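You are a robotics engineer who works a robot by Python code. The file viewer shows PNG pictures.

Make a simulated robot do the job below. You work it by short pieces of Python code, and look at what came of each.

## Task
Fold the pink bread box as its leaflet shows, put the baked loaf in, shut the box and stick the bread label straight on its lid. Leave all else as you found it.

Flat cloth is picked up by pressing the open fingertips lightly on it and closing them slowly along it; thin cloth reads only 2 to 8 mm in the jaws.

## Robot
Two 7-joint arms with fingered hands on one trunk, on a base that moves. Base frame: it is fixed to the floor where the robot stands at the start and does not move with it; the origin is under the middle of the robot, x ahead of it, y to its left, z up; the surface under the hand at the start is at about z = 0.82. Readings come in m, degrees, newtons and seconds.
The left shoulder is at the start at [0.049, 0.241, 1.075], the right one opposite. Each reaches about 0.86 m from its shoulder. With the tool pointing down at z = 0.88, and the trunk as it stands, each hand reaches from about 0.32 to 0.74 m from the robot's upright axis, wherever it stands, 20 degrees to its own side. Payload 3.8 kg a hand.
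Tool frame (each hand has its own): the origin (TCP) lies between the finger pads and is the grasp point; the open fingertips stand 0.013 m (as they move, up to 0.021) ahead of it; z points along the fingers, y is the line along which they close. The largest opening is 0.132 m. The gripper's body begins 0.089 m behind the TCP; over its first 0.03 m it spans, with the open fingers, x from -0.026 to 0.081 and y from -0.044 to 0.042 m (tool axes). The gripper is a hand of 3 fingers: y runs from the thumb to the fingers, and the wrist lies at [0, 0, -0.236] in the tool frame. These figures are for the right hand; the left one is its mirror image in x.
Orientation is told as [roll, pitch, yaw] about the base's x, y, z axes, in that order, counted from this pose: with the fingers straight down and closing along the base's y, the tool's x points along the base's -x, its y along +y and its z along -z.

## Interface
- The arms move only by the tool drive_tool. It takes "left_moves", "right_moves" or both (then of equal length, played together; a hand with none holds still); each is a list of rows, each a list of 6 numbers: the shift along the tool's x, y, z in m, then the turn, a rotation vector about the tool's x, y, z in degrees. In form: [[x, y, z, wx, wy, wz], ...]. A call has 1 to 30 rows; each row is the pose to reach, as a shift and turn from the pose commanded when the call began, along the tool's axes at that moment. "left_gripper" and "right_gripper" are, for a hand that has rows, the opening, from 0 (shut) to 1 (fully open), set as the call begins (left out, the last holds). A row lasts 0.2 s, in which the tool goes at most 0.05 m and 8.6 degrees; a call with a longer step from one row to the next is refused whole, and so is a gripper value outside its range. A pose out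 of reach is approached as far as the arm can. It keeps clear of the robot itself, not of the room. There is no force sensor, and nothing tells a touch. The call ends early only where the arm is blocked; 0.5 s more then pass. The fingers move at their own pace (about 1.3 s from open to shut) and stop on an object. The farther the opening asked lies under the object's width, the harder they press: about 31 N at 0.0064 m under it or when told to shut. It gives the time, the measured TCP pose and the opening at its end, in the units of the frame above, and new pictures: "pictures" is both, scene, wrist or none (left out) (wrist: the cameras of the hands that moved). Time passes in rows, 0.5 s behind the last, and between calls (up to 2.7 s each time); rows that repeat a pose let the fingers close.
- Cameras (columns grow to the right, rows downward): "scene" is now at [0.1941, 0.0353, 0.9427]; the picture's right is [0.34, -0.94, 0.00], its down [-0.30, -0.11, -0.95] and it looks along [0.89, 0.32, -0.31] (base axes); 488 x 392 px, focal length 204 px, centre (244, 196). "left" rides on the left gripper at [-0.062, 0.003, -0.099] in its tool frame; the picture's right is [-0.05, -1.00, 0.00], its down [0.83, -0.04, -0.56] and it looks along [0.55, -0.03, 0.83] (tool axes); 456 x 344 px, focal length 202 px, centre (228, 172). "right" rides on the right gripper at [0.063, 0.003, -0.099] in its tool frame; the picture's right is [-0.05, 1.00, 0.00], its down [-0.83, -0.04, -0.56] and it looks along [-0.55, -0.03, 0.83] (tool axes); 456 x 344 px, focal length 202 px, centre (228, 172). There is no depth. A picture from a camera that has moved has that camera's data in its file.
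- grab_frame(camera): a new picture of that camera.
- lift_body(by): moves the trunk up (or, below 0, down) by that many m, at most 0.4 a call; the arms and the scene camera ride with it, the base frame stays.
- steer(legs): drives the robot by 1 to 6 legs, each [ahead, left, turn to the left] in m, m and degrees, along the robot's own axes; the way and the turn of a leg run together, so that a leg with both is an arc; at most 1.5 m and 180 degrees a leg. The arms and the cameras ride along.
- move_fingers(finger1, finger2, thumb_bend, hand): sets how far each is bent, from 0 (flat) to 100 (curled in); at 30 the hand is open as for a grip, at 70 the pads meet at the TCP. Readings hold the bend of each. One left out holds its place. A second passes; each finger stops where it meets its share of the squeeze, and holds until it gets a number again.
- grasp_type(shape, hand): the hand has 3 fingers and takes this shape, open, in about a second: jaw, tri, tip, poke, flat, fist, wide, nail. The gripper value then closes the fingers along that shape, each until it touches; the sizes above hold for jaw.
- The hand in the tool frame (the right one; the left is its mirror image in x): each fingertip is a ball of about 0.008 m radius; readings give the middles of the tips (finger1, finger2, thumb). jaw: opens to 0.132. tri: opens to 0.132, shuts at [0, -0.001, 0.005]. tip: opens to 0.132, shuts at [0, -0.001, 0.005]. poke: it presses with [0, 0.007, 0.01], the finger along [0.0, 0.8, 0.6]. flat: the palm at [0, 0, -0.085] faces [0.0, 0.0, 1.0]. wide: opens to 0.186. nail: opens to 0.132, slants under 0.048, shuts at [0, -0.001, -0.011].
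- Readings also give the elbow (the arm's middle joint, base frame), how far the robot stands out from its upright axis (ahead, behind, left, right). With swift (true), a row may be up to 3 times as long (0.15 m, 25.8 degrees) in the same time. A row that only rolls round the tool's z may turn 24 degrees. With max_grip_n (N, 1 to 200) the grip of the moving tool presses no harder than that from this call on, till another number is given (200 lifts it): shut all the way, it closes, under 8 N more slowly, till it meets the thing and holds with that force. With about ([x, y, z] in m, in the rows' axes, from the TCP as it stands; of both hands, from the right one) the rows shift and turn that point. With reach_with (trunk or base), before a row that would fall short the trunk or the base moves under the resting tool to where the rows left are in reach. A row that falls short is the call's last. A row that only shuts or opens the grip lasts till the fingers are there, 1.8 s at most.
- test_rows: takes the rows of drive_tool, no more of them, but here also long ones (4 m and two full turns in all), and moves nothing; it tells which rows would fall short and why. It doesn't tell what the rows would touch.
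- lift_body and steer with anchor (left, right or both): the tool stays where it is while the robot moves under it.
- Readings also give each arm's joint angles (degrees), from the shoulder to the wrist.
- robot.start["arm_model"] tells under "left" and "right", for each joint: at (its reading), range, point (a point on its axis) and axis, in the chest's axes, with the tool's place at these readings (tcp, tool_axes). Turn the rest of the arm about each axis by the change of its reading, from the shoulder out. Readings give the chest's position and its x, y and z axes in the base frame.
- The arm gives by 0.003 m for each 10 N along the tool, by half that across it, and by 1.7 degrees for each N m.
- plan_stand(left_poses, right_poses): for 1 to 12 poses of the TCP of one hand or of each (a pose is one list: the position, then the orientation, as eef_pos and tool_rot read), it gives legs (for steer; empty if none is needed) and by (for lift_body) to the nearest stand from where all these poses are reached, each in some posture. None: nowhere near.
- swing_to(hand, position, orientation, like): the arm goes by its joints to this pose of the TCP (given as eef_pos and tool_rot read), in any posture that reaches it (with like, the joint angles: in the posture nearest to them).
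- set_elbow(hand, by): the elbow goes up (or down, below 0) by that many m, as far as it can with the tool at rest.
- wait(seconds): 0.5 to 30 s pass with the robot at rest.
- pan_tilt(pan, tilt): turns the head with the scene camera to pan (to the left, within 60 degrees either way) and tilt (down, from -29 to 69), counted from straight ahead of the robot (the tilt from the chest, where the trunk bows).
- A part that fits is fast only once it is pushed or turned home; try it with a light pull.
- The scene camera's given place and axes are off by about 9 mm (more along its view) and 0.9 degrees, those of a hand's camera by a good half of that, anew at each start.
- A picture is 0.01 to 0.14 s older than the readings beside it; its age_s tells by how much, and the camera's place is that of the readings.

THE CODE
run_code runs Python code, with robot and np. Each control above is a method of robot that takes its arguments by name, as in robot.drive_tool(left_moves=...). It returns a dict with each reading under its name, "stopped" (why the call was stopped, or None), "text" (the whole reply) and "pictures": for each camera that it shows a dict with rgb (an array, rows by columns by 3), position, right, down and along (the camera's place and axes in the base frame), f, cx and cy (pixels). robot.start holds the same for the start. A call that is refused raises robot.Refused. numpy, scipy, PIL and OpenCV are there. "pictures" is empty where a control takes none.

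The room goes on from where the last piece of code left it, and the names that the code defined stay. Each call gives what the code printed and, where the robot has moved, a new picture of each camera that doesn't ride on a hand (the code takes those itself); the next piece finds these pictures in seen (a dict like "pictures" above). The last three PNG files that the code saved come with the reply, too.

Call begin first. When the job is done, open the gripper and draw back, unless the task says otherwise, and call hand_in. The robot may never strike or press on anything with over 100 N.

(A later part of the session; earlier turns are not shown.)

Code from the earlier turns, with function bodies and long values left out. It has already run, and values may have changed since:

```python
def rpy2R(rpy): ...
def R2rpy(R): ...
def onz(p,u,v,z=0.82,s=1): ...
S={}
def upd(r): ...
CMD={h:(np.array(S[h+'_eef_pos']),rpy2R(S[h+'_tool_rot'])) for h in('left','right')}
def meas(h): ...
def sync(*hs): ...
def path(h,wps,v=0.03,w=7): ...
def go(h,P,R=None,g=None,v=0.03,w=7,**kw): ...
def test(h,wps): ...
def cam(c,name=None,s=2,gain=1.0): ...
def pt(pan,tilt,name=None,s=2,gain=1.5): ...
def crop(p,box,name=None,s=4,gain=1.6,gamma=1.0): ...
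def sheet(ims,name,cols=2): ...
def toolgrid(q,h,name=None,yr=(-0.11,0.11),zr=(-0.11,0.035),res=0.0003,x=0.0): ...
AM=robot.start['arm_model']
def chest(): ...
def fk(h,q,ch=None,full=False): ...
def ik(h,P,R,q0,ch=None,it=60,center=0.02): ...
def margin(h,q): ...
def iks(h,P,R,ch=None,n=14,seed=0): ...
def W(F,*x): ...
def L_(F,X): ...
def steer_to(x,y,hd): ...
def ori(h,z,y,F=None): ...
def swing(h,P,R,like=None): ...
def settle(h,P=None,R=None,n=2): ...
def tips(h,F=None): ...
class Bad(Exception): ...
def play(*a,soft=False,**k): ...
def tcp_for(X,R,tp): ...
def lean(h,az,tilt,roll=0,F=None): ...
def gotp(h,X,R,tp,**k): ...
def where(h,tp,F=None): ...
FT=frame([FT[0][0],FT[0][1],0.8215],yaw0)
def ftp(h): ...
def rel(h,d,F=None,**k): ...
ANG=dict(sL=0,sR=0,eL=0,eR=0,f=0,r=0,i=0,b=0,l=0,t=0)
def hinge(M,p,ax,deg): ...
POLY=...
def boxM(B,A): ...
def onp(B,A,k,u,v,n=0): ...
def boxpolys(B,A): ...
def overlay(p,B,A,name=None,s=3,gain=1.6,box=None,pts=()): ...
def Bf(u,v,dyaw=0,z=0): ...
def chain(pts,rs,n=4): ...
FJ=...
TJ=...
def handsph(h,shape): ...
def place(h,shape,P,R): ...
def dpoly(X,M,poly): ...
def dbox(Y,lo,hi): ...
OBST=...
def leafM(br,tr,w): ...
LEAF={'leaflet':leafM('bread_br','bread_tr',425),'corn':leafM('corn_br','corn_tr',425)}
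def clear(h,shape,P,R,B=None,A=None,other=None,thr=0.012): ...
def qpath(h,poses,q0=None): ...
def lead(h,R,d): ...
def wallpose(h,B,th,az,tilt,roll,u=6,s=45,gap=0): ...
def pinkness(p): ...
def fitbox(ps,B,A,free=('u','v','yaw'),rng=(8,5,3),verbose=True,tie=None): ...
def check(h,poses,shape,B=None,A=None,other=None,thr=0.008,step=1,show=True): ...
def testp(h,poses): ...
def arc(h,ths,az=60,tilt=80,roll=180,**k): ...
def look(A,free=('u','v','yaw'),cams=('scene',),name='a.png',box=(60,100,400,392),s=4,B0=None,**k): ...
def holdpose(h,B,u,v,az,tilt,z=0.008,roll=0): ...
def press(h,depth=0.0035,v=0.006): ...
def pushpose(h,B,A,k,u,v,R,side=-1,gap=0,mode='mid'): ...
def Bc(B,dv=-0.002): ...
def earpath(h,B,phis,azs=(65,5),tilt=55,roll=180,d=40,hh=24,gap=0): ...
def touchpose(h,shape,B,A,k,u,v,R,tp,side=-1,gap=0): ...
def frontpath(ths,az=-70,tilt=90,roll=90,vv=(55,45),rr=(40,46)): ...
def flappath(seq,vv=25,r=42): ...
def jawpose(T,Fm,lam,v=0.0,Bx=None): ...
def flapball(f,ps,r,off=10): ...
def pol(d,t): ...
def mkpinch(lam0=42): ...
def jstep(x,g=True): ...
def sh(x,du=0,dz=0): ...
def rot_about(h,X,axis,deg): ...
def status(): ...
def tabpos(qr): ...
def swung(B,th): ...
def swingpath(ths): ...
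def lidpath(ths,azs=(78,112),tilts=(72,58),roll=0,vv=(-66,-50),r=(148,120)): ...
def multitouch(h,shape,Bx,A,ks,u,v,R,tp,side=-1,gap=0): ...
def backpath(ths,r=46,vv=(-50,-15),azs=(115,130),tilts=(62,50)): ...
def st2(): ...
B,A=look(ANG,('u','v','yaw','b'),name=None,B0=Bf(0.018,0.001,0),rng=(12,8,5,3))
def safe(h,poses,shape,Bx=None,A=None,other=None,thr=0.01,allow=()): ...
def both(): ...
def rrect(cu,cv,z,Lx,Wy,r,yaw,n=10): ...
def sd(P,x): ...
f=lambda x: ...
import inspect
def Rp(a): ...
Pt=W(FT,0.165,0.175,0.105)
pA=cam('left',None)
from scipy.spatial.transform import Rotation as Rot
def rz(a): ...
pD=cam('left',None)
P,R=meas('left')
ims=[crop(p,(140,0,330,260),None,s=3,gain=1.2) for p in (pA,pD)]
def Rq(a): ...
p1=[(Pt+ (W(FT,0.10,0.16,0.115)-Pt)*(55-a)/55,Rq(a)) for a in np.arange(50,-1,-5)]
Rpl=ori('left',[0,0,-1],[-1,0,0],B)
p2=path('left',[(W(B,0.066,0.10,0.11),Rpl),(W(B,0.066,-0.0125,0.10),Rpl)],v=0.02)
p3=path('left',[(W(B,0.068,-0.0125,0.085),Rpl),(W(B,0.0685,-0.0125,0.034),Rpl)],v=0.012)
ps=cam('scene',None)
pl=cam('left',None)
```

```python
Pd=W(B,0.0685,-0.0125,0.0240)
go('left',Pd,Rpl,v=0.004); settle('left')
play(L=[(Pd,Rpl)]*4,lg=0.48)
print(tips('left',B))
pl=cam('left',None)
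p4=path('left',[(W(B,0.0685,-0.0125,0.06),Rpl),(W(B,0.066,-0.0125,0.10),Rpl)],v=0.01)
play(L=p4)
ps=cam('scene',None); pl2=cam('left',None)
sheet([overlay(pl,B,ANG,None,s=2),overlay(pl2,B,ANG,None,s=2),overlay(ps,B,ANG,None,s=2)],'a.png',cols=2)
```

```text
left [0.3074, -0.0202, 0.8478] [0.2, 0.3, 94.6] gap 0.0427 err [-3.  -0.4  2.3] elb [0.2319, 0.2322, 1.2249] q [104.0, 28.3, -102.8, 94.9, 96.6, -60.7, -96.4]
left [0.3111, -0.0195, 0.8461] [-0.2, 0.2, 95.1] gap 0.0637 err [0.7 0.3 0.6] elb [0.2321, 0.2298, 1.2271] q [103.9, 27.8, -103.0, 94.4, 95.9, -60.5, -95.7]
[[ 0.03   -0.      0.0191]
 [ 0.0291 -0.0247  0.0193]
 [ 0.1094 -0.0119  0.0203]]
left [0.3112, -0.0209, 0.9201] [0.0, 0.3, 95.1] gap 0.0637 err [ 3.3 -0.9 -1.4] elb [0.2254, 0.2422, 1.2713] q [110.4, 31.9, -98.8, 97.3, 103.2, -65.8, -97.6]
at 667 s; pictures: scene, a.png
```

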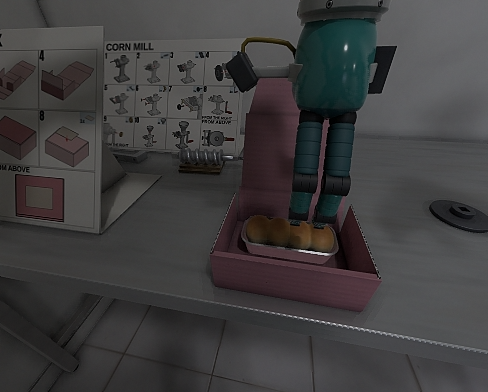

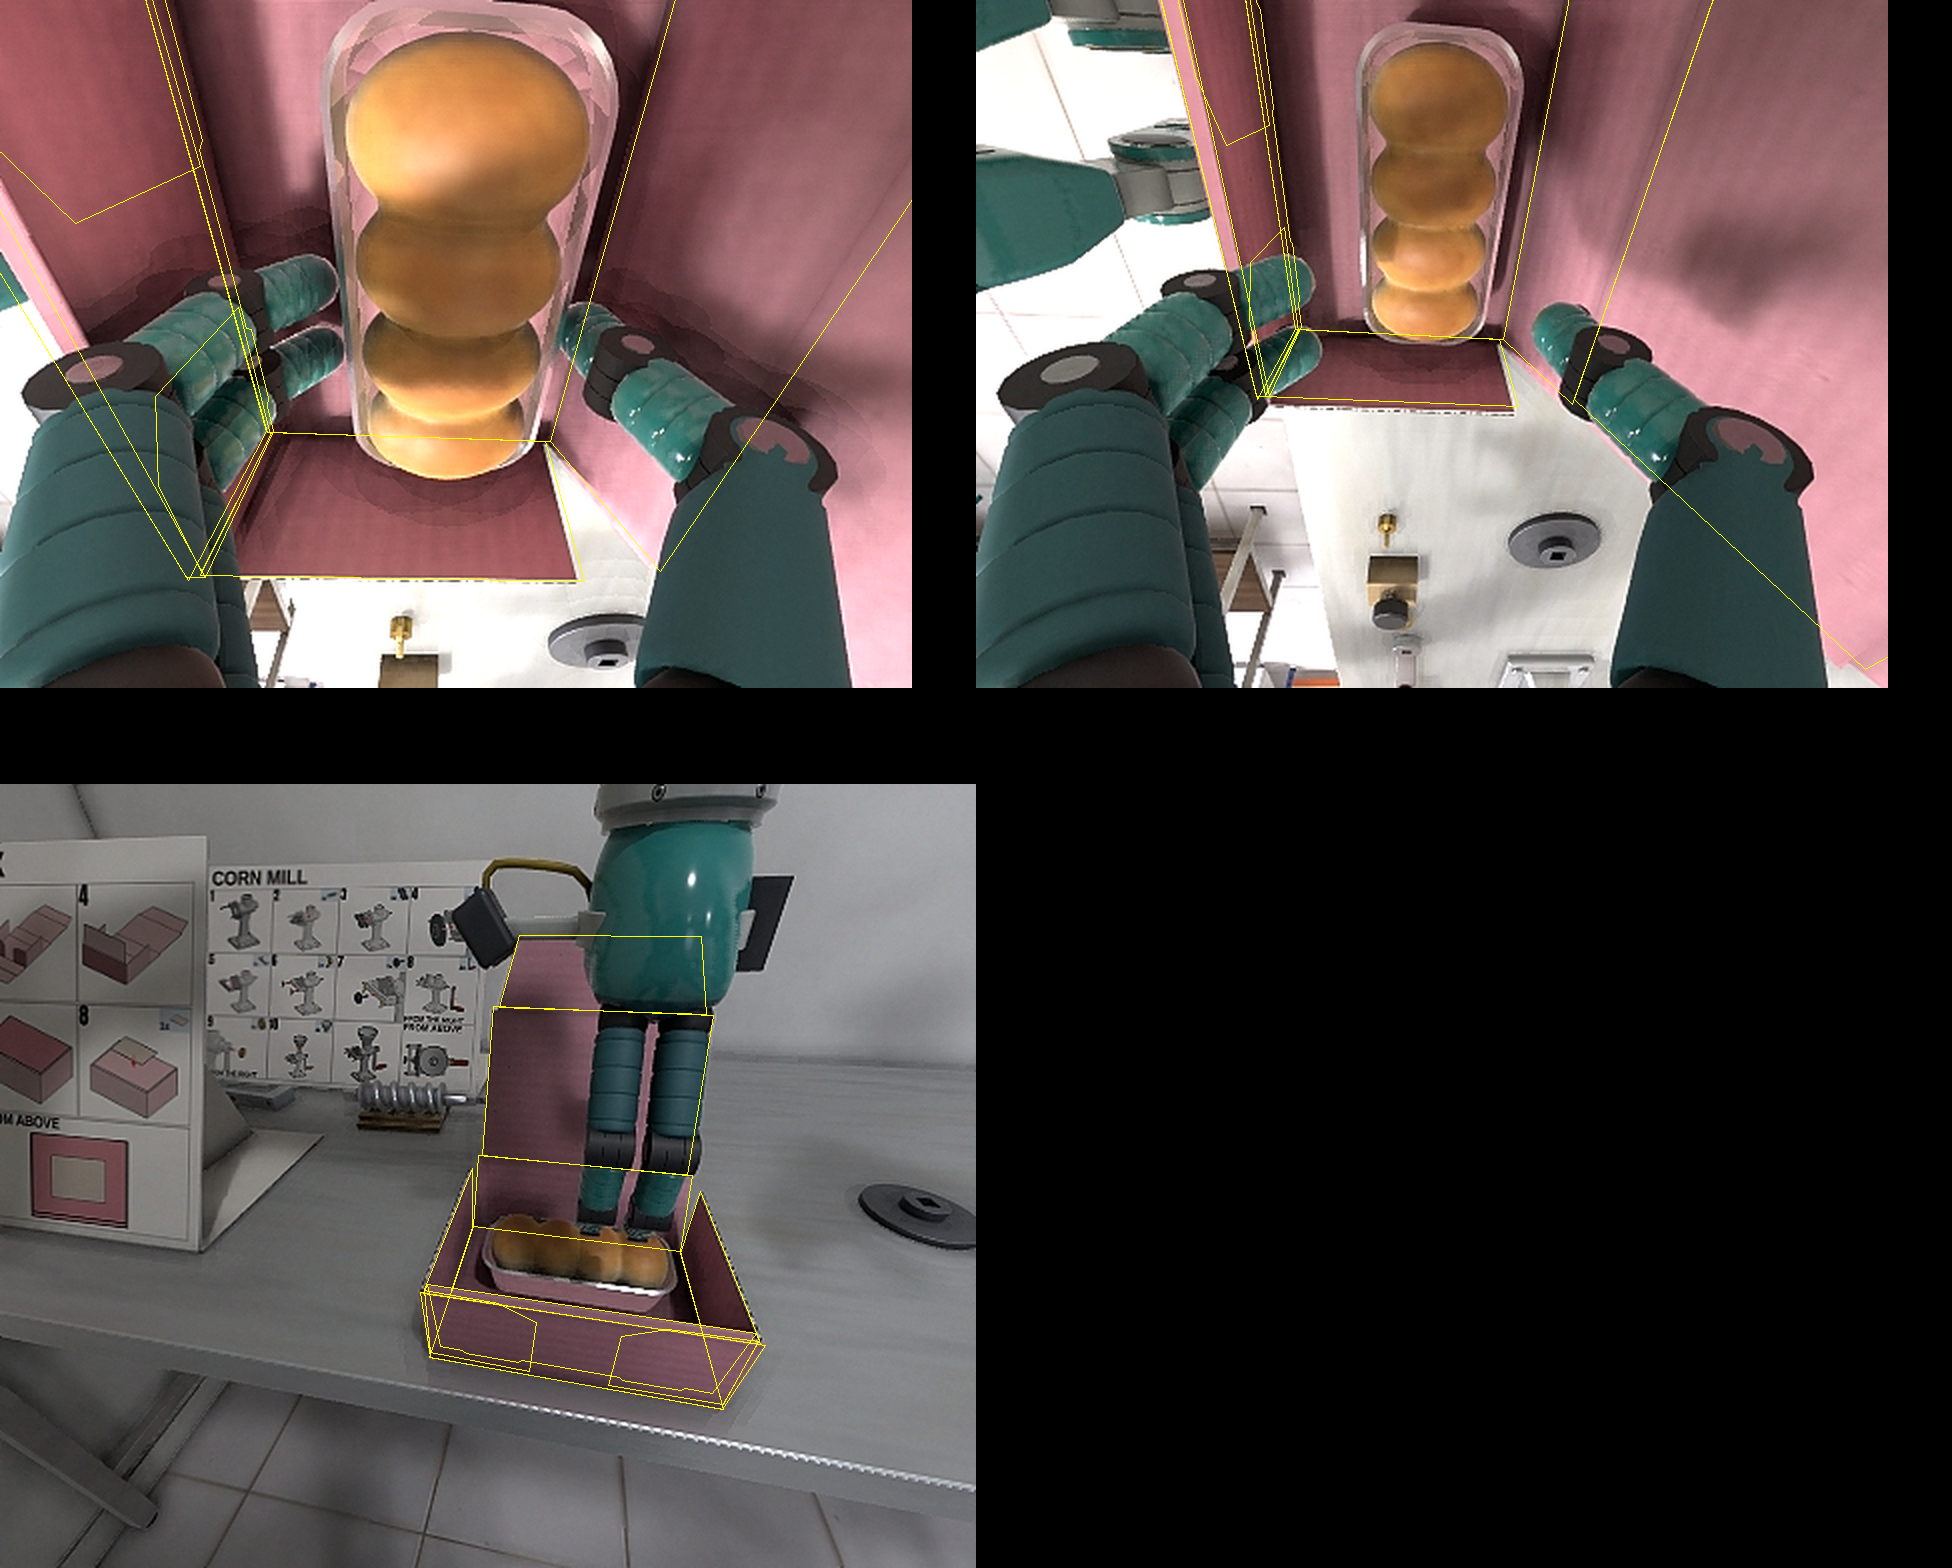

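```python
p5=path('left',[(W(B,0.05,0.04,0.125),Rpl),(W(B,0.04,0.15,0.13),Rpl)],v=0.025)
safe('left',p5,0.48,B,ANG,thr=0.012)
play(L=p5)
import types
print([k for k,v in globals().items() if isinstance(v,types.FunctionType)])
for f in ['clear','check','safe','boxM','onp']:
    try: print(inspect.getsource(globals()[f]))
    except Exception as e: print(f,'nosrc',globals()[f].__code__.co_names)
print(OBST); print(POLY)
```

```text
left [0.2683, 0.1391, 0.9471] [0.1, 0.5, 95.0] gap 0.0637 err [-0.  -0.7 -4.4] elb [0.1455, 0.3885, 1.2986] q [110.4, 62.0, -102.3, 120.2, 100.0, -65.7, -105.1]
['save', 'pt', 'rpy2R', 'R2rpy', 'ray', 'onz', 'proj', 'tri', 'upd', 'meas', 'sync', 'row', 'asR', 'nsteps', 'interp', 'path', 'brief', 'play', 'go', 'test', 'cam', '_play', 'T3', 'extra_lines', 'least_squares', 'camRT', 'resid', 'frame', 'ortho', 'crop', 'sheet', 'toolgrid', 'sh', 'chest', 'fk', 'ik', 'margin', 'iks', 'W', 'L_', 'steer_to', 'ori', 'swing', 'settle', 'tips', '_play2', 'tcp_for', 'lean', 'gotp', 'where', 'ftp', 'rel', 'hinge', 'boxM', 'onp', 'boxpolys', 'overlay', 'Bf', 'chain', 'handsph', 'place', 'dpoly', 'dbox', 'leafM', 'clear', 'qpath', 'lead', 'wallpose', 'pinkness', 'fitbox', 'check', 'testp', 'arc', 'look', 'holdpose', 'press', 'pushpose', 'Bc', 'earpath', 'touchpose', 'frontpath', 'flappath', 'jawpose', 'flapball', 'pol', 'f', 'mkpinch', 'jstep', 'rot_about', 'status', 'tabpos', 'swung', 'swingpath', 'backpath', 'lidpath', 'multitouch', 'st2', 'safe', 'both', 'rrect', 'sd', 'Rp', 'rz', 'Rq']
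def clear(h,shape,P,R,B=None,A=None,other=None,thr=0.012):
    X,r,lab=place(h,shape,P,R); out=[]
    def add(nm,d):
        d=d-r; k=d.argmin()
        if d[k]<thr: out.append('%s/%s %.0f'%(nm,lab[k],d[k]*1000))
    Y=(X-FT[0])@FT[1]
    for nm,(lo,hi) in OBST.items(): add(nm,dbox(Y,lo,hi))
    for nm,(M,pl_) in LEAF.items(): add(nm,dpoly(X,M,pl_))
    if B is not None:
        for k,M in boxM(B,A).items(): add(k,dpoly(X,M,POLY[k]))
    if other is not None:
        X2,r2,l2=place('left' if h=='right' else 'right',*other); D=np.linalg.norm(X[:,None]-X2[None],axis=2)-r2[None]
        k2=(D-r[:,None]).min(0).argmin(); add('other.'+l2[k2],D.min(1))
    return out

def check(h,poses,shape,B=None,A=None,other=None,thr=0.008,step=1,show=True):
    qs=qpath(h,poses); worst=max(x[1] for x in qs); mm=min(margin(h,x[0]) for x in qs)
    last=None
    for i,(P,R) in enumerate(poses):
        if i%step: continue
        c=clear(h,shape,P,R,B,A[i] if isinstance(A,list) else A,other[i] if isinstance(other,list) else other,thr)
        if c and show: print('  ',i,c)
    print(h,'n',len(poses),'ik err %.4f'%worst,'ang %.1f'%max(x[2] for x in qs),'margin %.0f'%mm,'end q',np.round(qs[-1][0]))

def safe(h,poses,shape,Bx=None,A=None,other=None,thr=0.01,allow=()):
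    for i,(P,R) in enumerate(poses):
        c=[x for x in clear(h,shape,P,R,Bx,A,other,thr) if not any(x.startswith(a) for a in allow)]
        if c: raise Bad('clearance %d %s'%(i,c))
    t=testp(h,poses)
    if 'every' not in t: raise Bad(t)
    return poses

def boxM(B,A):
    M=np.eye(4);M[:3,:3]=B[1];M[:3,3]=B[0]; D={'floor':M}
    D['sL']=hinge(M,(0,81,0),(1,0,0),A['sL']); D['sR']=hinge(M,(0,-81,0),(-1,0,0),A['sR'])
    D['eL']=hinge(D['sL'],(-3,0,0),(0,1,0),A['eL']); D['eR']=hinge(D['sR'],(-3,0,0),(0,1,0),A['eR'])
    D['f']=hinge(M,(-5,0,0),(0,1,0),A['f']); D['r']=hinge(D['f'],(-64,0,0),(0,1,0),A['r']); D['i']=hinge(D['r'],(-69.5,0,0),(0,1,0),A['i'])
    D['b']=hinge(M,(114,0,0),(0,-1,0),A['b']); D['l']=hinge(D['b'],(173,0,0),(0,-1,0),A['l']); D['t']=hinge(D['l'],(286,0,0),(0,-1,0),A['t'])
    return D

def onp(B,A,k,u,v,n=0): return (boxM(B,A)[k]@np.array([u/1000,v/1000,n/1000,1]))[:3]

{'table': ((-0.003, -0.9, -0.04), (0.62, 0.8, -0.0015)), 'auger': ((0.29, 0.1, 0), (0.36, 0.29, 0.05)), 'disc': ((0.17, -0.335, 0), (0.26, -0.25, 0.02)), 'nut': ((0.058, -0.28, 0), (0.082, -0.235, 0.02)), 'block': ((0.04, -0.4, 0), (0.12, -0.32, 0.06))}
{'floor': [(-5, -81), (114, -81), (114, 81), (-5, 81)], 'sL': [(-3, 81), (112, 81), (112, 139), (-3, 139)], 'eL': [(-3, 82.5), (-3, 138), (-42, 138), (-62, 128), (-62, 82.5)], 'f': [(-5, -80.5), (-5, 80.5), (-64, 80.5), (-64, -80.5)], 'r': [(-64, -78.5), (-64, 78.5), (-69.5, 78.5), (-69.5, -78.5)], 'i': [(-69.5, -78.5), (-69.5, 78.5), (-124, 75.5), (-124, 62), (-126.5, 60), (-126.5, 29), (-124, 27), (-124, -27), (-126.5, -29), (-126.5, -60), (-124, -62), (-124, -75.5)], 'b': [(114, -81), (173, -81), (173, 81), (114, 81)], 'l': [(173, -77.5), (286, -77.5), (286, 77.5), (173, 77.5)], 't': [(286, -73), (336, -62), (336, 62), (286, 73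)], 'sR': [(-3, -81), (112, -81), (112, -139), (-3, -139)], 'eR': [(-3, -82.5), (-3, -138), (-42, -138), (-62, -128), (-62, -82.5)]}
at 669 s; pictures: scene
```

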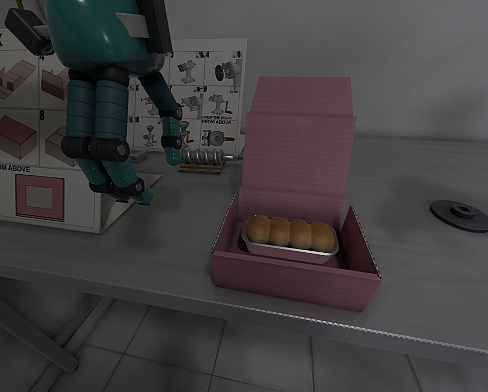

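```python
print(AM['right']['range'])
print(L_(FT,S['chest position']), S['chest axes'])
```

```text
[[-66.0, 170.0], [-23.0, 147.0], [-147.0, 147.0], [2.0, 144.0], [-164.0, 164.0], [-115.0, 115.0], [-172.0, 172.0]]
[-0.3315  0.0009  0.3581] [[0.9836, 0.0969, -0.1519], [-0.0981, 0.9952, -0.0001], [0.1512, 0.015, 0.9884]]
at 669 s; pictures: none, as the robot has not moved
```

```python
def A_(b,l,t):
    A=dict(ANG); A.update(b=b,l=l,t=t); return A
def tuckpose(Bx,A,s=18,v=-58,lam=10,fo=True):
    M=boxM(Bx,A)['t']; e1,e2,n=M[:3,0],M[:3,1],M[:3,2]; a=np.radians(lam)
    z=e2*np.cos(a)+e1*np.sin(a); y=-n if fo else n
    R=np.array([np.cross(y,z),y,z]).T
    return onp(Bx,A,'t',286+s,v)-R@np.array([0,-0.0005,0.0045]),R
def angpath(keys,step=6):
    out=[]
    for a,b in zip(keys[:-1],keys[1:]):
        a=np.array(a,float);b=np.array(b,float); n=int(np.ceil(max(abs((b-a).sum()),np.abs(b-a).max())/step))
        out+=[A_(*(a+(b-a)*k/n)) for k in range(1,n+1)]
    return out
keys=[(65.4,0,0),(79,28,30),(79,60,98),(79,81,98)]
AP=[A_(*keys[0])]+angpath(keys)
print(L_(B,onp(B,AP[-1],'t',336,0))*1000)
OBST['loafin']=((0.06,-0.063,0),(0.118,0.063,0.047))
for fo in (True,False):
  for lam in (5,12,20):
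    poses=[tuckpose(B,A,18,-58,lam,fo) for A in AP]
    print('fo',fo,'lam',lam,'end clear',clear('right',0.01,*poses[-1],B,AP[-1],thr=0.015))
    for q0,mg,el in iks('right',*poses[0]):
        qs=qpath('right',poses,q0)
        print('   q0',q0.round(0),'err %.4f'%max(x[1] for x in qs),'margin %.0f'%min(margin('right',x[0]) for x in qs),'end',qs[-1][0].round(0),'elb',L_(FT,qs[-1][3]).round(2))
```

```text
[ 8.6769  0.     47.6569]
fo True lam 5 end clear ['table/cam 7', 'block/wrist -2', 'sR/f1m 8', 'eR/f1d 6', 'f/f1d 4', 'r/f1d 1', 'i/f1d 3', 'l/f2tip 0', 't/f2tip -4']
   q0 [ 42.  21.  -1.  70. 114. -80.  36.] err 0.0000 margin 19 end [  12.   20.   -4.  103.  103.  -80. -153.] elb [-0.26 -0.35  0.05]
   q0 [  87.   51. -114.   71. -135.  -69.  -24.] err 0.1124 margin 2 end [  98.   66. -110.  110. -162.  -31. -170.] elb [-0.05 -0.44  0.42]
   q0 [  42.   20.    0.   70.  -68.   81. -144.] err 0.2244 margin 2 end [  98.   66. -110.  110. -162.  -31. -170.] elb [-0.05 -0.44  0.42]
   q0 [  85.   52. -111.   71.   42.   67.  157.] err 0.0000 margin 15 end [ 28.  56. -45. 104. -33.  45.   1.] elb [-0.19 -0.48  0.18]
fo True lam 12 end clear ['sR/f1d 9', 'eR/f1d 7', 'f/f1d 6', 'r/f1d 2', 'i/f1d 3', 'l/f2tip 0', 't/f2tip -4']
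   q0 [ 39.  16.   3.  70. 114. -79.  33.] err 0.0000 margin 25 end [  15.   26.   -8.  107.  101.  -77. -147.] elb [-0.24 -0.38  0.07]
   q0 [  82.   50. -109.   71. -132.  -70.  -28.] err 0.1040 margin 2 end [ 107.   63. -118.  113. -162.  -27. -170.] elb [-0.04 -0.42  0.46]
   q0 [  39.   15.    4.   70.  -67.   80. -146.] err 0.2369 margin 2 end [ 107.   63. -118.  113. -162.  -27. -170.] elb [-0.04 -0.42  0.46]
   q0 [  80.   51. -106.   71.   46.   68.  153.] err 0.0000 margin 19 end [ 33.  60. -49. 108. -37.  42.   8.] elb [-0.17 -0.49  0.2 ]
fo True lam 20 end clear ['sR/f1d 10', 'eR/f1d 8', 'f/f1d 7', 'r/f1d 3', 'i/f1d 4', 'l/thm -2', 't/f1tip -4']
   q0 [  76.   49. -105.   71. -128.  -72.  -32.] err 0.0936 margin 2 end [ 115.   58. -125.  115. -162.  -23. -170.] elb [-0.03 -0.39  0.49]
   q0 [ 37.  11.   7.  70. 115. -79.  30.] err 0.0000 margin 23 end [  19.   33.  -13.  110.   99.  -74. -141.] elb [-0.22 -0.41  0.09]
   q0 [  37.   10.    9.   70.  -66.   80. -149.] err 0.2457 margin 2 end [ 115.   58. -125.  115. -162.  -23. -170.] elb [-0.03 -0.39  0.49]
   q0 [  74.   49. -101.   71.   49.   70.  150.] err 0.0000 margin 22 end [ 41.  64. -55. 111. -43.  39.  17.] elb [-0.14 -0.5   0.24]
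fo False lam 5 end clear ['block/wrist -2', 'loafin/f2m 12', 'sR/f2m -3', 'r/f2tip 11', 'i/f2tip 10', 'l/f1m -8', 't/f2tip -3']
   q0 [ 55.  48. -52.  71. -11.  59.   9.] err 0.0000 margin 18 end [  13.   24.   -7.  103.  -74.   76. -154.] elb [-0.25 -0.37  0.06]
   q0 [ 69.  53. -80.  72.  17.  60.  -8.] err 0.0000 margin 18 end [  13.   24.   -7.  103.  -74.   76. -154.] elb [-0.25 -0.37  0.06]
   q0 [ 44.  34. -23.  71. -43.  67.  27.] err 0.0000 margin 18 end [  13.   24.   -7.  103.  -74.   76. -154.] elb [-0.25 -0.37  0.06]
   q0 [  42.   16.    6.   70.  107.  -84. -142.] err 0.2168 margin 2 end [  13.   24.   -7.  103.  -74.   76. -154.] elb [-0.25 -0.37  0.06]
   q0 [  91.   49. -122.   71. -128.  -72.  153.] err 0.0000 margin 19 end [  79.   62. -118.  105. -139.  -49.  -61.] elb [-0.05 -0.46  0.34]
fo False lam 12 end clear ['loafin/f2m 14', 'sR/f2m -1', 'r/f2tip 12', 'i/f2tip 11', 'l/f1m -9', 't/f1tip -3']
   q0 [ 49.  44. -47.  71. -11.  59.   6.] err 0.0000 margin 23 end [  16.   31.  -12.  106.  -75.   73. -149.] elb [-0.23 -0.39  0.08]
   q0 [ 65.  52. -79.  72.  23.  61. -14.] err 0.0000 margin 23 end [  16.   31.  -12.  106.  -75.   73. -149.] elb [-0.23 -0.39  0.08]
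   q0 [ 41.  31. -20.  71. -42.  66.  24.] err 0.0000 margin 23 end [  16.   31.  -12.  106.  -75.   73. -149.] elb [-0.23 -0.39  0.08]
   q0 [  39.   12.   10.   70.  107.  -84. -145.] err 0.2370 margin 2 end [  16.   31.  -12.  106.  -75.   73. -149.] elb [-0.23 -0.39  0.08]
   q0 [  86.   49. -117.   71. -126.  -73.  149.] err 0.0000 margin 18 end [  86.   63. -122.  108. -140.  -44.  -58.] elb [-0.05 -0.45  0.37]
fo False lam 20 end clear ['sR/f2m 2', 'r/f2tip 12', 'i/f2tip 11', 'l/f1m -9', 't/f1tip -3']
   q0 [ 44.  39. -40.  71. -10.  59.   4.] err 0.0000 margin 29 end [  20.   39.  -18.  110.  -76.   69. -143.] elb [-0.21 -0.43  0.11]
   q0 [ 61.  49. -77.  71.  29.  62. -20.] err 0.0000 margin 29 end [  20.   39.  -18.  110.  -76.   69. -143.] elb [-0.21 -0.43  0.11]
   q0 [ 37.  26. -16.  70. -39.  66.  20.] err 0.0000 margin 29 end [  20.   39.  -18.  110.  -76.   69. -143.] elb [-0.21 -0.43  0.11]
   q0 [  80.   48. -112.   71. -123.  -75.  146.] err 0.0000 margin 14 end [  95.   63. -128.  110. -141.  -38.  -54.] elb [-0.04 -0.44  0.4 ]
   q0 [  37.    6.   14.   70.  108.  -83. -148.] err 0.2458 margin 2 end [  20.   39.  -18.  110.  -76.   69. -143.] elb [-0.21 -0.43  0.11]
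at 669 s; pictures: none, as the robot has not moved
```

```python
def dd(h,shape,P,R,Bx,A,k,pref):
    X,r,lab=place(h,shape,P,R); m=np.array([l.startswith(pref) for l in lab]); d=(dpoly(X,boxM(Bx,A)[k],POLY[k])-r)[m]; return round(d.min()*1000,1)
print(FJ,TJ)
Ae=AP[-1]
for s in (17,19,21):
  for v in (-54,-57):
    for lam in (9,12):
        P,R=tuckpose(B,Ae,s,v,lam)
        print(s,v,lam,'th-lid',dd('right',0.01,P,R,B,Ae,'l','th'),dd('right',0.15,P,R,B,Ae,'l','th'),'th-side',dd('right',0.01,P,R,B,Ae,'sR','th'),dd('right',0.15,P,R,B,Ae,'sR','th'),'f-roll',dd('right',0.01,P,R,B,Ae,'r','f'),clear('right',0.01,P,R,None,None,thr=0.02))
```

```text
{0: [(0.035, -0.039), (0.019, -0.009), (0.004, 0.004)], 0.3: [(0.05, -0.042), (0.041, -0.01), (0.028, 0.005)], 1: [(0.068, -0.052), (0.079, -0.017), (0.074, 0.005)]} {0: [(-0.038, -0.04), (-0.016, -0.014), (-0.007, 0.003)], 0.3: [(-0.053, -0.044), (-0.036, -0.015), (-0.03, 0.004)], 1: [(-0.07, -0.056), (-0.076, -0.02), (-0.075, 0.004)]}
17 -54 9 th-lid 0.6 -0.5 th-side 11.8 10.2 f-roll 3.1 ['table/cam 16', 'block/wrist 16']
17 -54 12 th-lid -0.7 -1.9 th-side 13.2 11.5 f-roll 3.4 []
17 -57 9 th-lid 1.4 0.6 th-side 11.9 10.2 f-roll 3.1 ['table/cam 16', 'block/wrist 14']
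17 -57 12 th-lid 0.2 -0.6 th-side 13.1 11.5 f-roll 3.4 []
19 -54 9 th-lid 2.6 1.4 th-side 9.9 8.3 f-roll 1.1 ['table/cam 14', 'block/wrist 14']
19 -54 12 th-lid 1.3 0.1 th-side 11.2 9.6 f-roll 1.4 []
19 -57 9 th-lid 3.3 2.4 th-side 9.9 8.3 f-roll 1.1 ['table/cam 14', 'block/wrist 13']
19 -57 12 th-lid 2.0 1.1 th-side 11.2 9.6 f-roll 1.4 []
21 -54 9 th-lid 4.6 3.4 th-side 8.0 6.3 f-roll -0.9 ['table/cam 12', 'block/wrist 12']
21 -54 12 th-lid 3.1 2.0 th-side 9.3 7.6 f-roll -0.5 ['table/cam 19']
21 -57 9 th-lid 5.2 4.2 th-side 8.0 6.4 f-roll -0.9 ['table/cam 12', 'block/wrist 11']
21 -57 12 th-lid 3.9 2.9 th-side 9.2 7.6 f-roll -0.5 ['table/cam 19']
at 669 s; pictures: none, as the robot has not moved
```

```python
ps=pt(-30,30,'a.png',s=2,gain=1.5)
pr=cam('right','b.png',s=2,gain=1.1)
```

```text
at 671 s; pictures: scene, a.png, b.png
```

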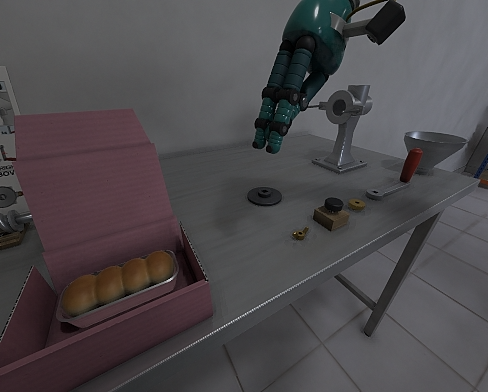

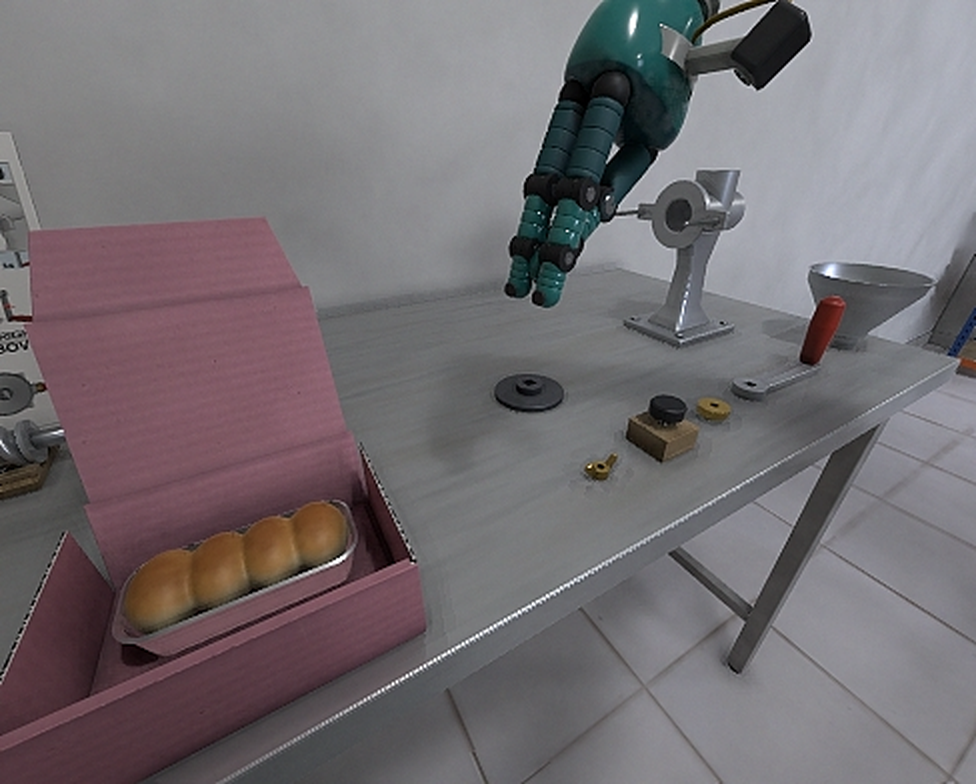

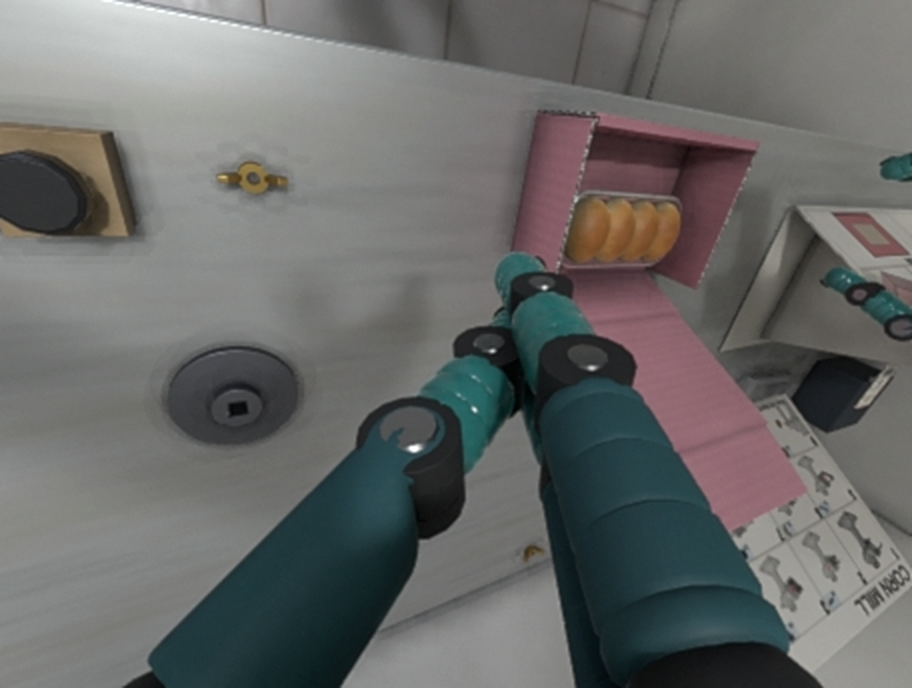

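```python
print('mill',L_(FT,onz(ps,680,330,0.82,2)),'crank',L_(FT,onz(ps,812,368,0.83,2)),'funnel',L_(FT,onz(ps,845,345,0.82,2)))
TP=lambda Bx,A: tuckpose(Bx,A,19,-56,10)
poses=[TP(B,A) for A in AP]
P0,R0=poses[0]; print(L_(FT,P0),(FT[1].T@R0).round(2))
pre=(P0-R0[:,2]*0.05,R0)
ap=path('right',[(W(FT,0.15,-0.16,0.19),R0),pre],v=0.03,w=7)
check('right',ap,0.3,B,ANG,thr=0.02)
wps=[ap[len(ap)//3],ap[2*len(ap)//3],pre]+poses[::2]+[poses[-1]]
print(len(wps)); print(test('right',wps))
```

```text
mill [ 0.2606 -0.6139 -0.0015] crank [ 0.0752 -0.6184  0.0085] funnel [ 0.0993 -0.7672 -0.0015]
[ 0.2132 -0.0623  0.1727] [[ 0.41  0.91  0.09]
 [-0.18 -0.01  0.98]
 [ 0.9  -0.42  0.16]]
right n 23 ik err 0.0000 ang 0.0 margin 15 end q [ 39.  20.   6.  68. 115. -85.  33.]
21
every row is in reach
right fingertips at the last pose, as now bent (base frame): [[0.233, -0.062, 0.894], [0.237, -0.057, 0.917], [0.239, -0.074, 0.907]]
at 671 s; pictures: scene
```

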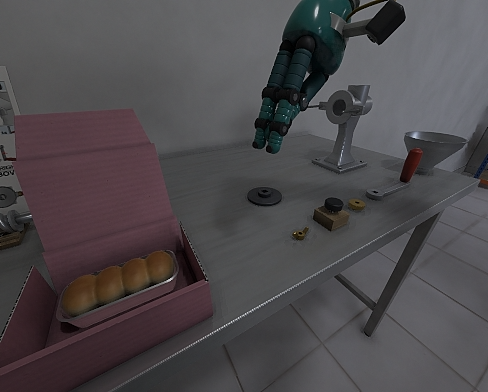

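```python
OBST['mill']=((0.17,-0.68,0),(0.33,-0.55,0.22)); OBST['crank']=((0.04,-0.65,0),(0.11,-0.58,0.10)); OBST['block']=((0.04,-0.42,0),(0.11,-0.32,0.045))
def forearm(h,el=None,PR=None):
    P,R=PR or meas(h); wr=P-R[:,2]*0.236; el=np.array(S[h+'_elbow']) if el is None else el
    X=np.array([wr+(el-wr)*t for t in np.linspace(0,1,15)]); Y=(X-FT[0])@FT[1]
    out=[(nm,round((dbox(Y,lo,hi).min()-0.05)*1000)) for nm,(lo,hi) in OBST.items()]+[(nm,round((dpoly(X,M,pl_).min()-0.05)*1000)) for nm,(M,pl_) in LEAF.items()]
    return 'forearm',[o for o in out if o[1]<60],'elbow',L_(FT,el).round(3)
upd(robot.grasp_type(shape='jaw',hand='right')); sync('right')
ap=path('right',[(W(FT,0.15,-0.16,0.20),R0),pre],v=0.03,w=7)
for i in range(0,len(ap),8):
    play(Rr=ap[i:i+8],rg=0.3,max_grip_n=15); print(forearm('right'))
    if any(o[1]<20 for o in forearm('right')[1]): break
ps=pt(0,25,'a.png',s=2,gain=1.5)
pr=cam('right','b.png',s=2,gain=1.1)
```

```text
right [0.2674, -0.0696, 0.9971] [49.6, -16.2, 10.4] gap 0.0379 err [-172.3   36.8   10.7] elb [0.154, -0.5352, 1.1716] q [64.2, 75.9, -59.4, 131.6, 99.3, -35.6, -41.1]
('forearm', [('table', -50), ('disc', 42), ('nut', -31), ('block', 15)], 'elbow', array([-0.117, -0.511,  0.35 ]))
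at 675 s; pictures: scene, a.png, b.png
```

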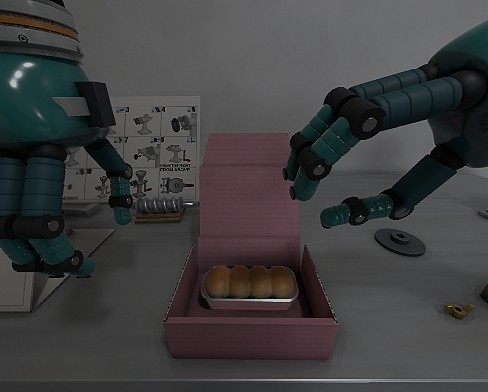

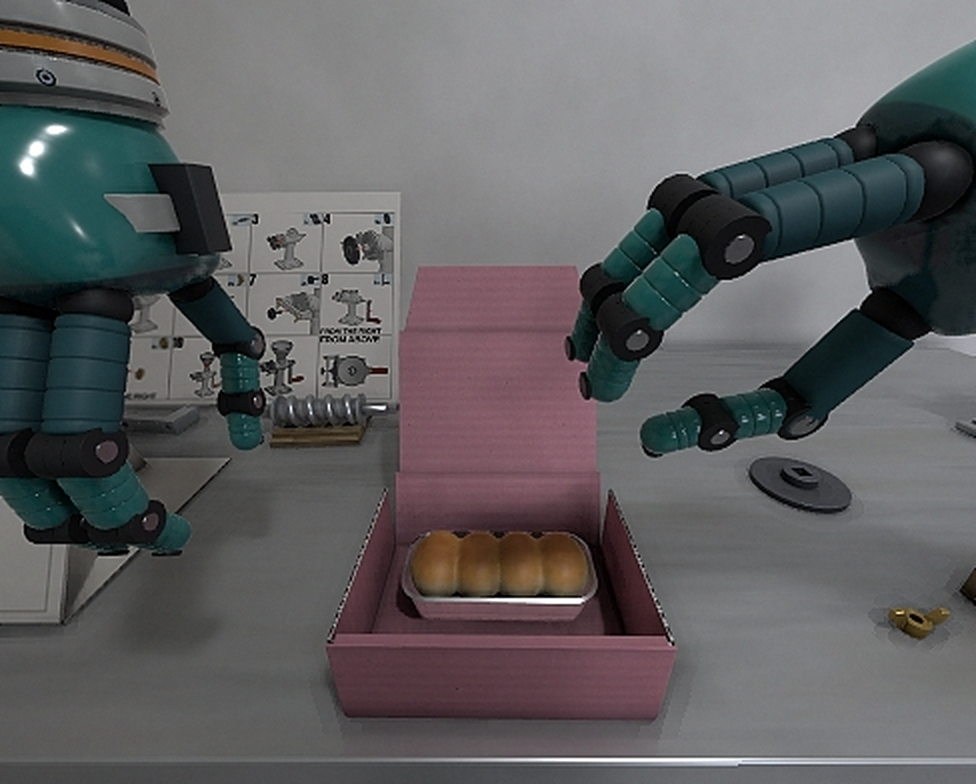

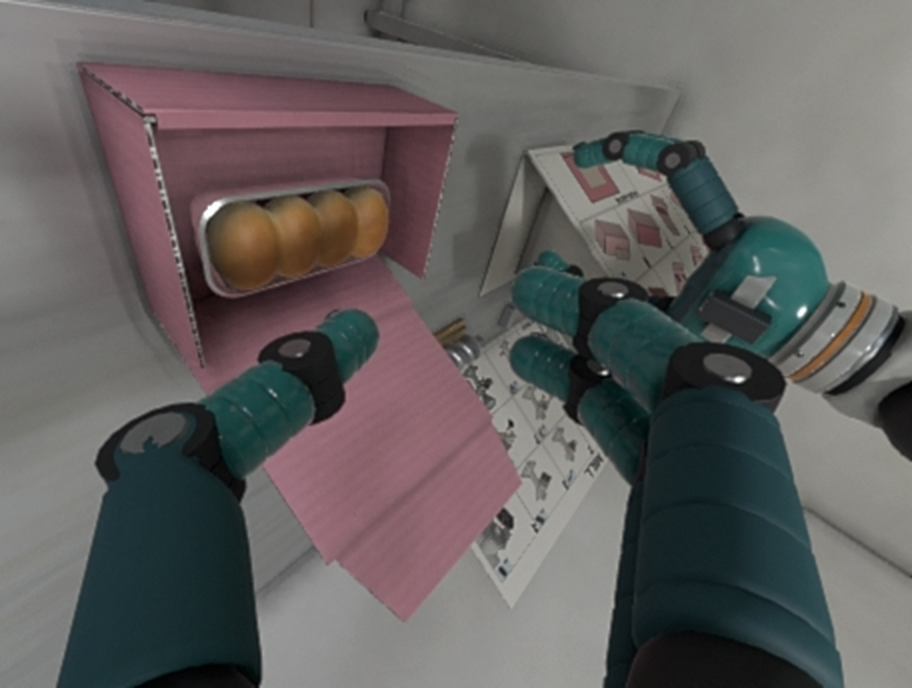

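```python
import dis,builtins
def gl(code):
    s={i.argval for i in dis.get_instructions(code) if i.opname=='LOAD_GLOBAL'}
    for c in code.co_consts:
        if isinstance(c,types.CodeType): s|=gl(c)
    return s
use={}
for k,v in list(globals().items()):
    if isinstance(v,types.FunctionType) and v.__globals__ is globals():
        for g in gl(v.__code__):
            if not hasattr(builtins,g) and not isinstance(globals().get(g),(types.FunctionType,types.ModuleType,type)): use.setdefault(g,[]).append(k)
print(use)
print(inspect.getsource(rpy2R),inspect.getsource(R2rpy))
```

```text
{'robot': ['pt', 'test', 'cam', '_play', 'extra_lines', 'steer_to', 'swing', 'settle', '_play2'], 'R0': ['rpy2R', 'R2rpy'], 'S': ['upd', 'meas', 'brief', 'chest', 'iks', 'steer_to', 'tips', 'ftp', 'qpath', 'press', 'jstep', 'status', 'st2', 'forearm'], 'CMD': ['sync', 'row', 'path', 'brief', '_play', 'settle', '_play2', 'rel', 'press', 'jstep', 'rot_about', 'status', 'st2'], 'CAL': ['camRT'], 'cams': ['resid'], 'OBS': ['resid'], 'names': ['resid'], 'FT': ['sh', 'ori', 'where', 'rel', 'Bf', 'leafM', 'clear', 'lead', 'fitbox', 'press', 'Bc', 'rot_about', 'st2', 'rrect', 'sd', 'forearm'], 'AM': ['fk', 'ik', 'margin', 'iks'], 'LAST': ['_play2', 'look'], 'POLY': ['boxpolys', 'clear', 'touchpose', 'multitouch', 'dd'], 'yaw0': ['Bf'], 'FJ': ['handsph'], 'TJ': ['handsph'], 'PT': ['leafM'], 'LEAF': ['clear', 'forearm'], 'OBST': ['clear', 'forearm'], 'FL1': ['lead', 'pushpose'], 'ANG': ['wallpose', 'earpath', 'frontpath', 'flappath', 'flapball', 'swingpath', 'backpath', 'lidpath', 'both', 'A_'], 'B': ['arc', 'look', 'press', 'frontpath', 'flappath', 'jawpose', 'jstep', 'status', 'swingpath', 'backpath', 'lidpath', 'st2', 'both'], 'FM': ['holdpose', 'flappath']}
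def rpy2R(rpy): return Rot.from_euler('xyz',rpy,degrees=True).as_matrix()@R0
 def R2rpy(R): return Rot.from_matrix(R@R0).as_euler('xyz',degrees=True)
at 675 s; pictures: none, as the robot has not moved
```

```python
def rpy2R(rpy,_R=np.diag([-1.,1,-1])): return Rot.from_euler('xyz',rpy,degrees=True).as_matrix()@_R
def R2rpy(R,_R=np.diag([-1.,1,-1])): return Rot.from_matrix(R@_R).as_euler('xyz',degrees=True)
R0=np.diag([-1.,1,-1])
sync('right','left')
for h in ('left','right'):
    P,R=meas(h); pf,rf=fk(h,S[h+'_joint angles'])[:2]
    print(h,L_(FT,P),np.round((pf-P)*1000,1),np.degrees(Rot.from_matrix(rf.T@R).magnitude())); print((FT[1].T@R).round(2))
print(forearm('right'))
ps=cam('scene'); pr=cam('right')
Bn,An=fitbox([ps,pr],B,ANG,free=('u','v','yaw','b'))
sheet([overlay(ps,Bn,An,None,s=2),overlay(pr,Bn,An,None,s=2)],'a.png',cols=2)
Pg0,Rg0=poses[0]; pre=(Pg0-Rg0[:,2]*0.05,Rg0)
ap=path('right',[(W(FT,0.10,-0.15,0.20),None),(W(FT,0.17,-0.15,0.19),Rg0),pre],v=0.03,w=7)
check('right',ap,0.3,B,ANG,thr=0.03); print(testp('right',ap))
```

```text
left [0.0613 0.1496 0.1256] [ 1.6 -0.1  0.9] 0.10107782691475112
[[-0.01 -1.   -0.  ]
 [-1.    0.01 -0.01]
 [ 0.01  0.   -1.  ]]
right [ 0.0411 -0.0582  0.1755] [ 1.3 -0.4  0.9] 0.11344328983737777
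[[-0.96 -0.27  0.11]
 [-0.08  0.63  0.77]
 [-0.28  0.73 -0.62]]
('forearm', [], 'elbow', array([-0.115, -0.51 ,  0.348]))
fit {'u': 21.7, 'v': -1.1, 'yaw': -0.3, 'b': 64.9} med 0.55 {'floor': 88, 'sL': 54, 'eL': 4, 'f': 97, 'r': 3, 'b': 23, 'l': 68, 't': 85, 'sR': 48, 'eR': 4}
   26 ['l/f2tip 29']
right n 27 ik err 0.0000 ang 0.0 margin 16 end q [ 38.  20.   6.  68. 115. -85.  33.]
every row is in reach
at 675 s; pictures: scene, a.png
```

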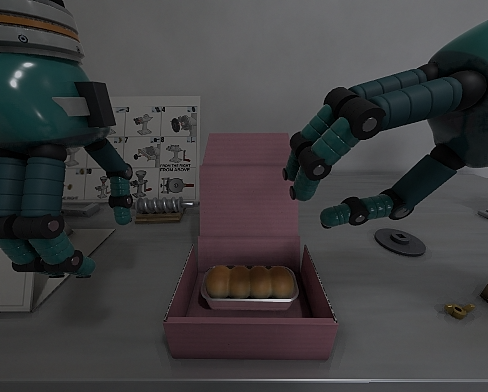

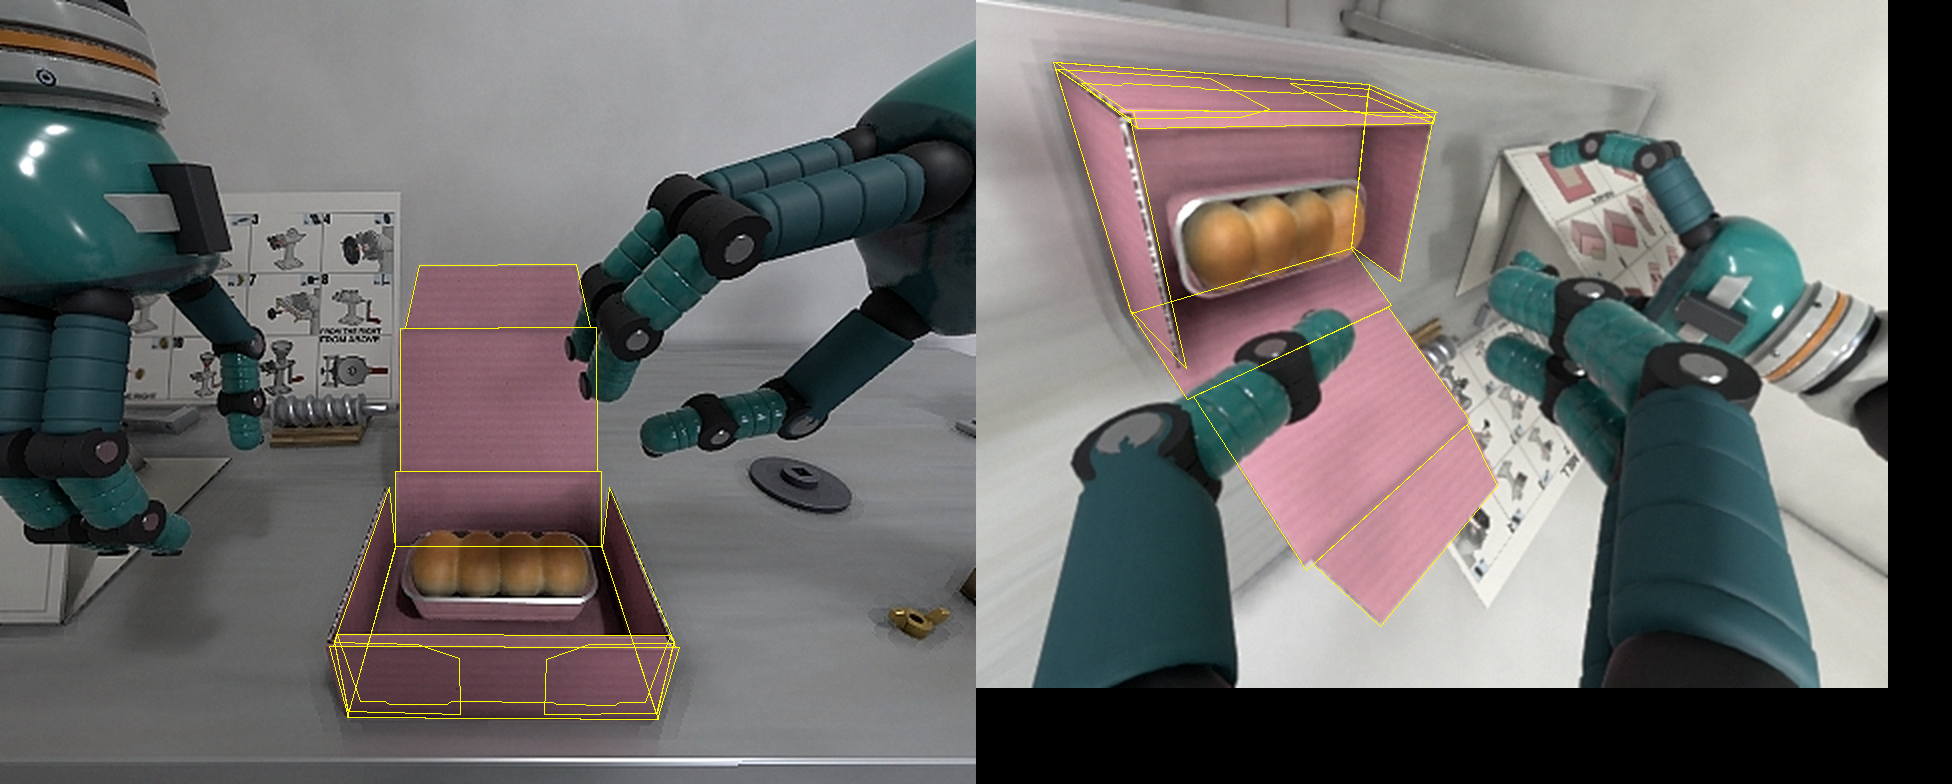

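```python
B=Bf(0.021,-0.001,-0.5); ANG['b']=65.0
for i in range(0,len(ap),7):
    play(Rr=ap[i:i+7],rg=0.3,max_grip_n=15); fa=forearm('right'); print(fa)
    if any(o[1]<20 for o in fa[1]) or np.linalg.norm(meas('right')[0]-CMD['right'][0])>0.012: break
settle('right')
ps=cam('scene'); pr=cam('right'); pl=cam('left')
Bn,An=fitbox([ps,pr],B,ANG,free=('u','v','yaw','b'))
sheet([overlay(ps,Bn,An,None,s=2),overlay(pr,Bn,An,None,s=2)],'a.png',cols=2)
```

```text
right [0.3437, -0.1539, 1.0208] [56.4, 3.2, 4.7] gap 0.0405 err [-1.7  0.4  0.8] elb [0.14, -0.5438, 1.1665] q [58.6, 77.5, -50.1, 105.8, 136.6, -56.5, -63.5]
('forearm', [], 'elbow', array([-0.132, -0.518,  0.345]))
right [0.3679, -0.154, 1.0174] [66.8, 49.5, -2.5] gap 0.0405 err [-1.9 -2.1  0.9] elb [0.1638, -0.5111, 1.0924] q [52.2, 63.5, -42.9, 84.9, 149.3, -73.0, -35.1]
('forearm', [], 'elbow', array([-0.105, -0.488,  0.271]))
right [0.3929, -0.1508, 1.0133] [-128.6, 83.2, 149.5] gap 0.0405 err [-1.3 -1.3  0.3] elb [0.1393, -0.4722, 0.9962] q [38.2, 46.9, -21.1, 77.6, 145.8, -76.1, 7.8]
('forearm', [], 'elbow', array([-0.126, -0.446,  0.175]))
right [0.438, -0.1094, 0.99] [-111.1, 63.3, 161.5] gap 0.0405 err [-1.7 -3.   3.6] elb [0.1499, -0.4105, 0.9614] q [39.3, 34.1, -15.8, 68.8, 138.2, -73.0, 24.9]
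('forearm', [('block', 38)], 'elbow', array([-0.109, -0.386,  0.14 ]))
fit {'u': 21.6, 'v': 0.6, 'yaw': -0.8, 'b': 65.4} med 0.62 {'floor': 46, 'sL': 53, 'eL': 6, 'f': 76, 'r': 27, 'b': 14, 'l': 94, 't': 70, 'sR': 36, 'eR': 3, 'i': 3}
at 685 s; pictures: scene, a.png
```

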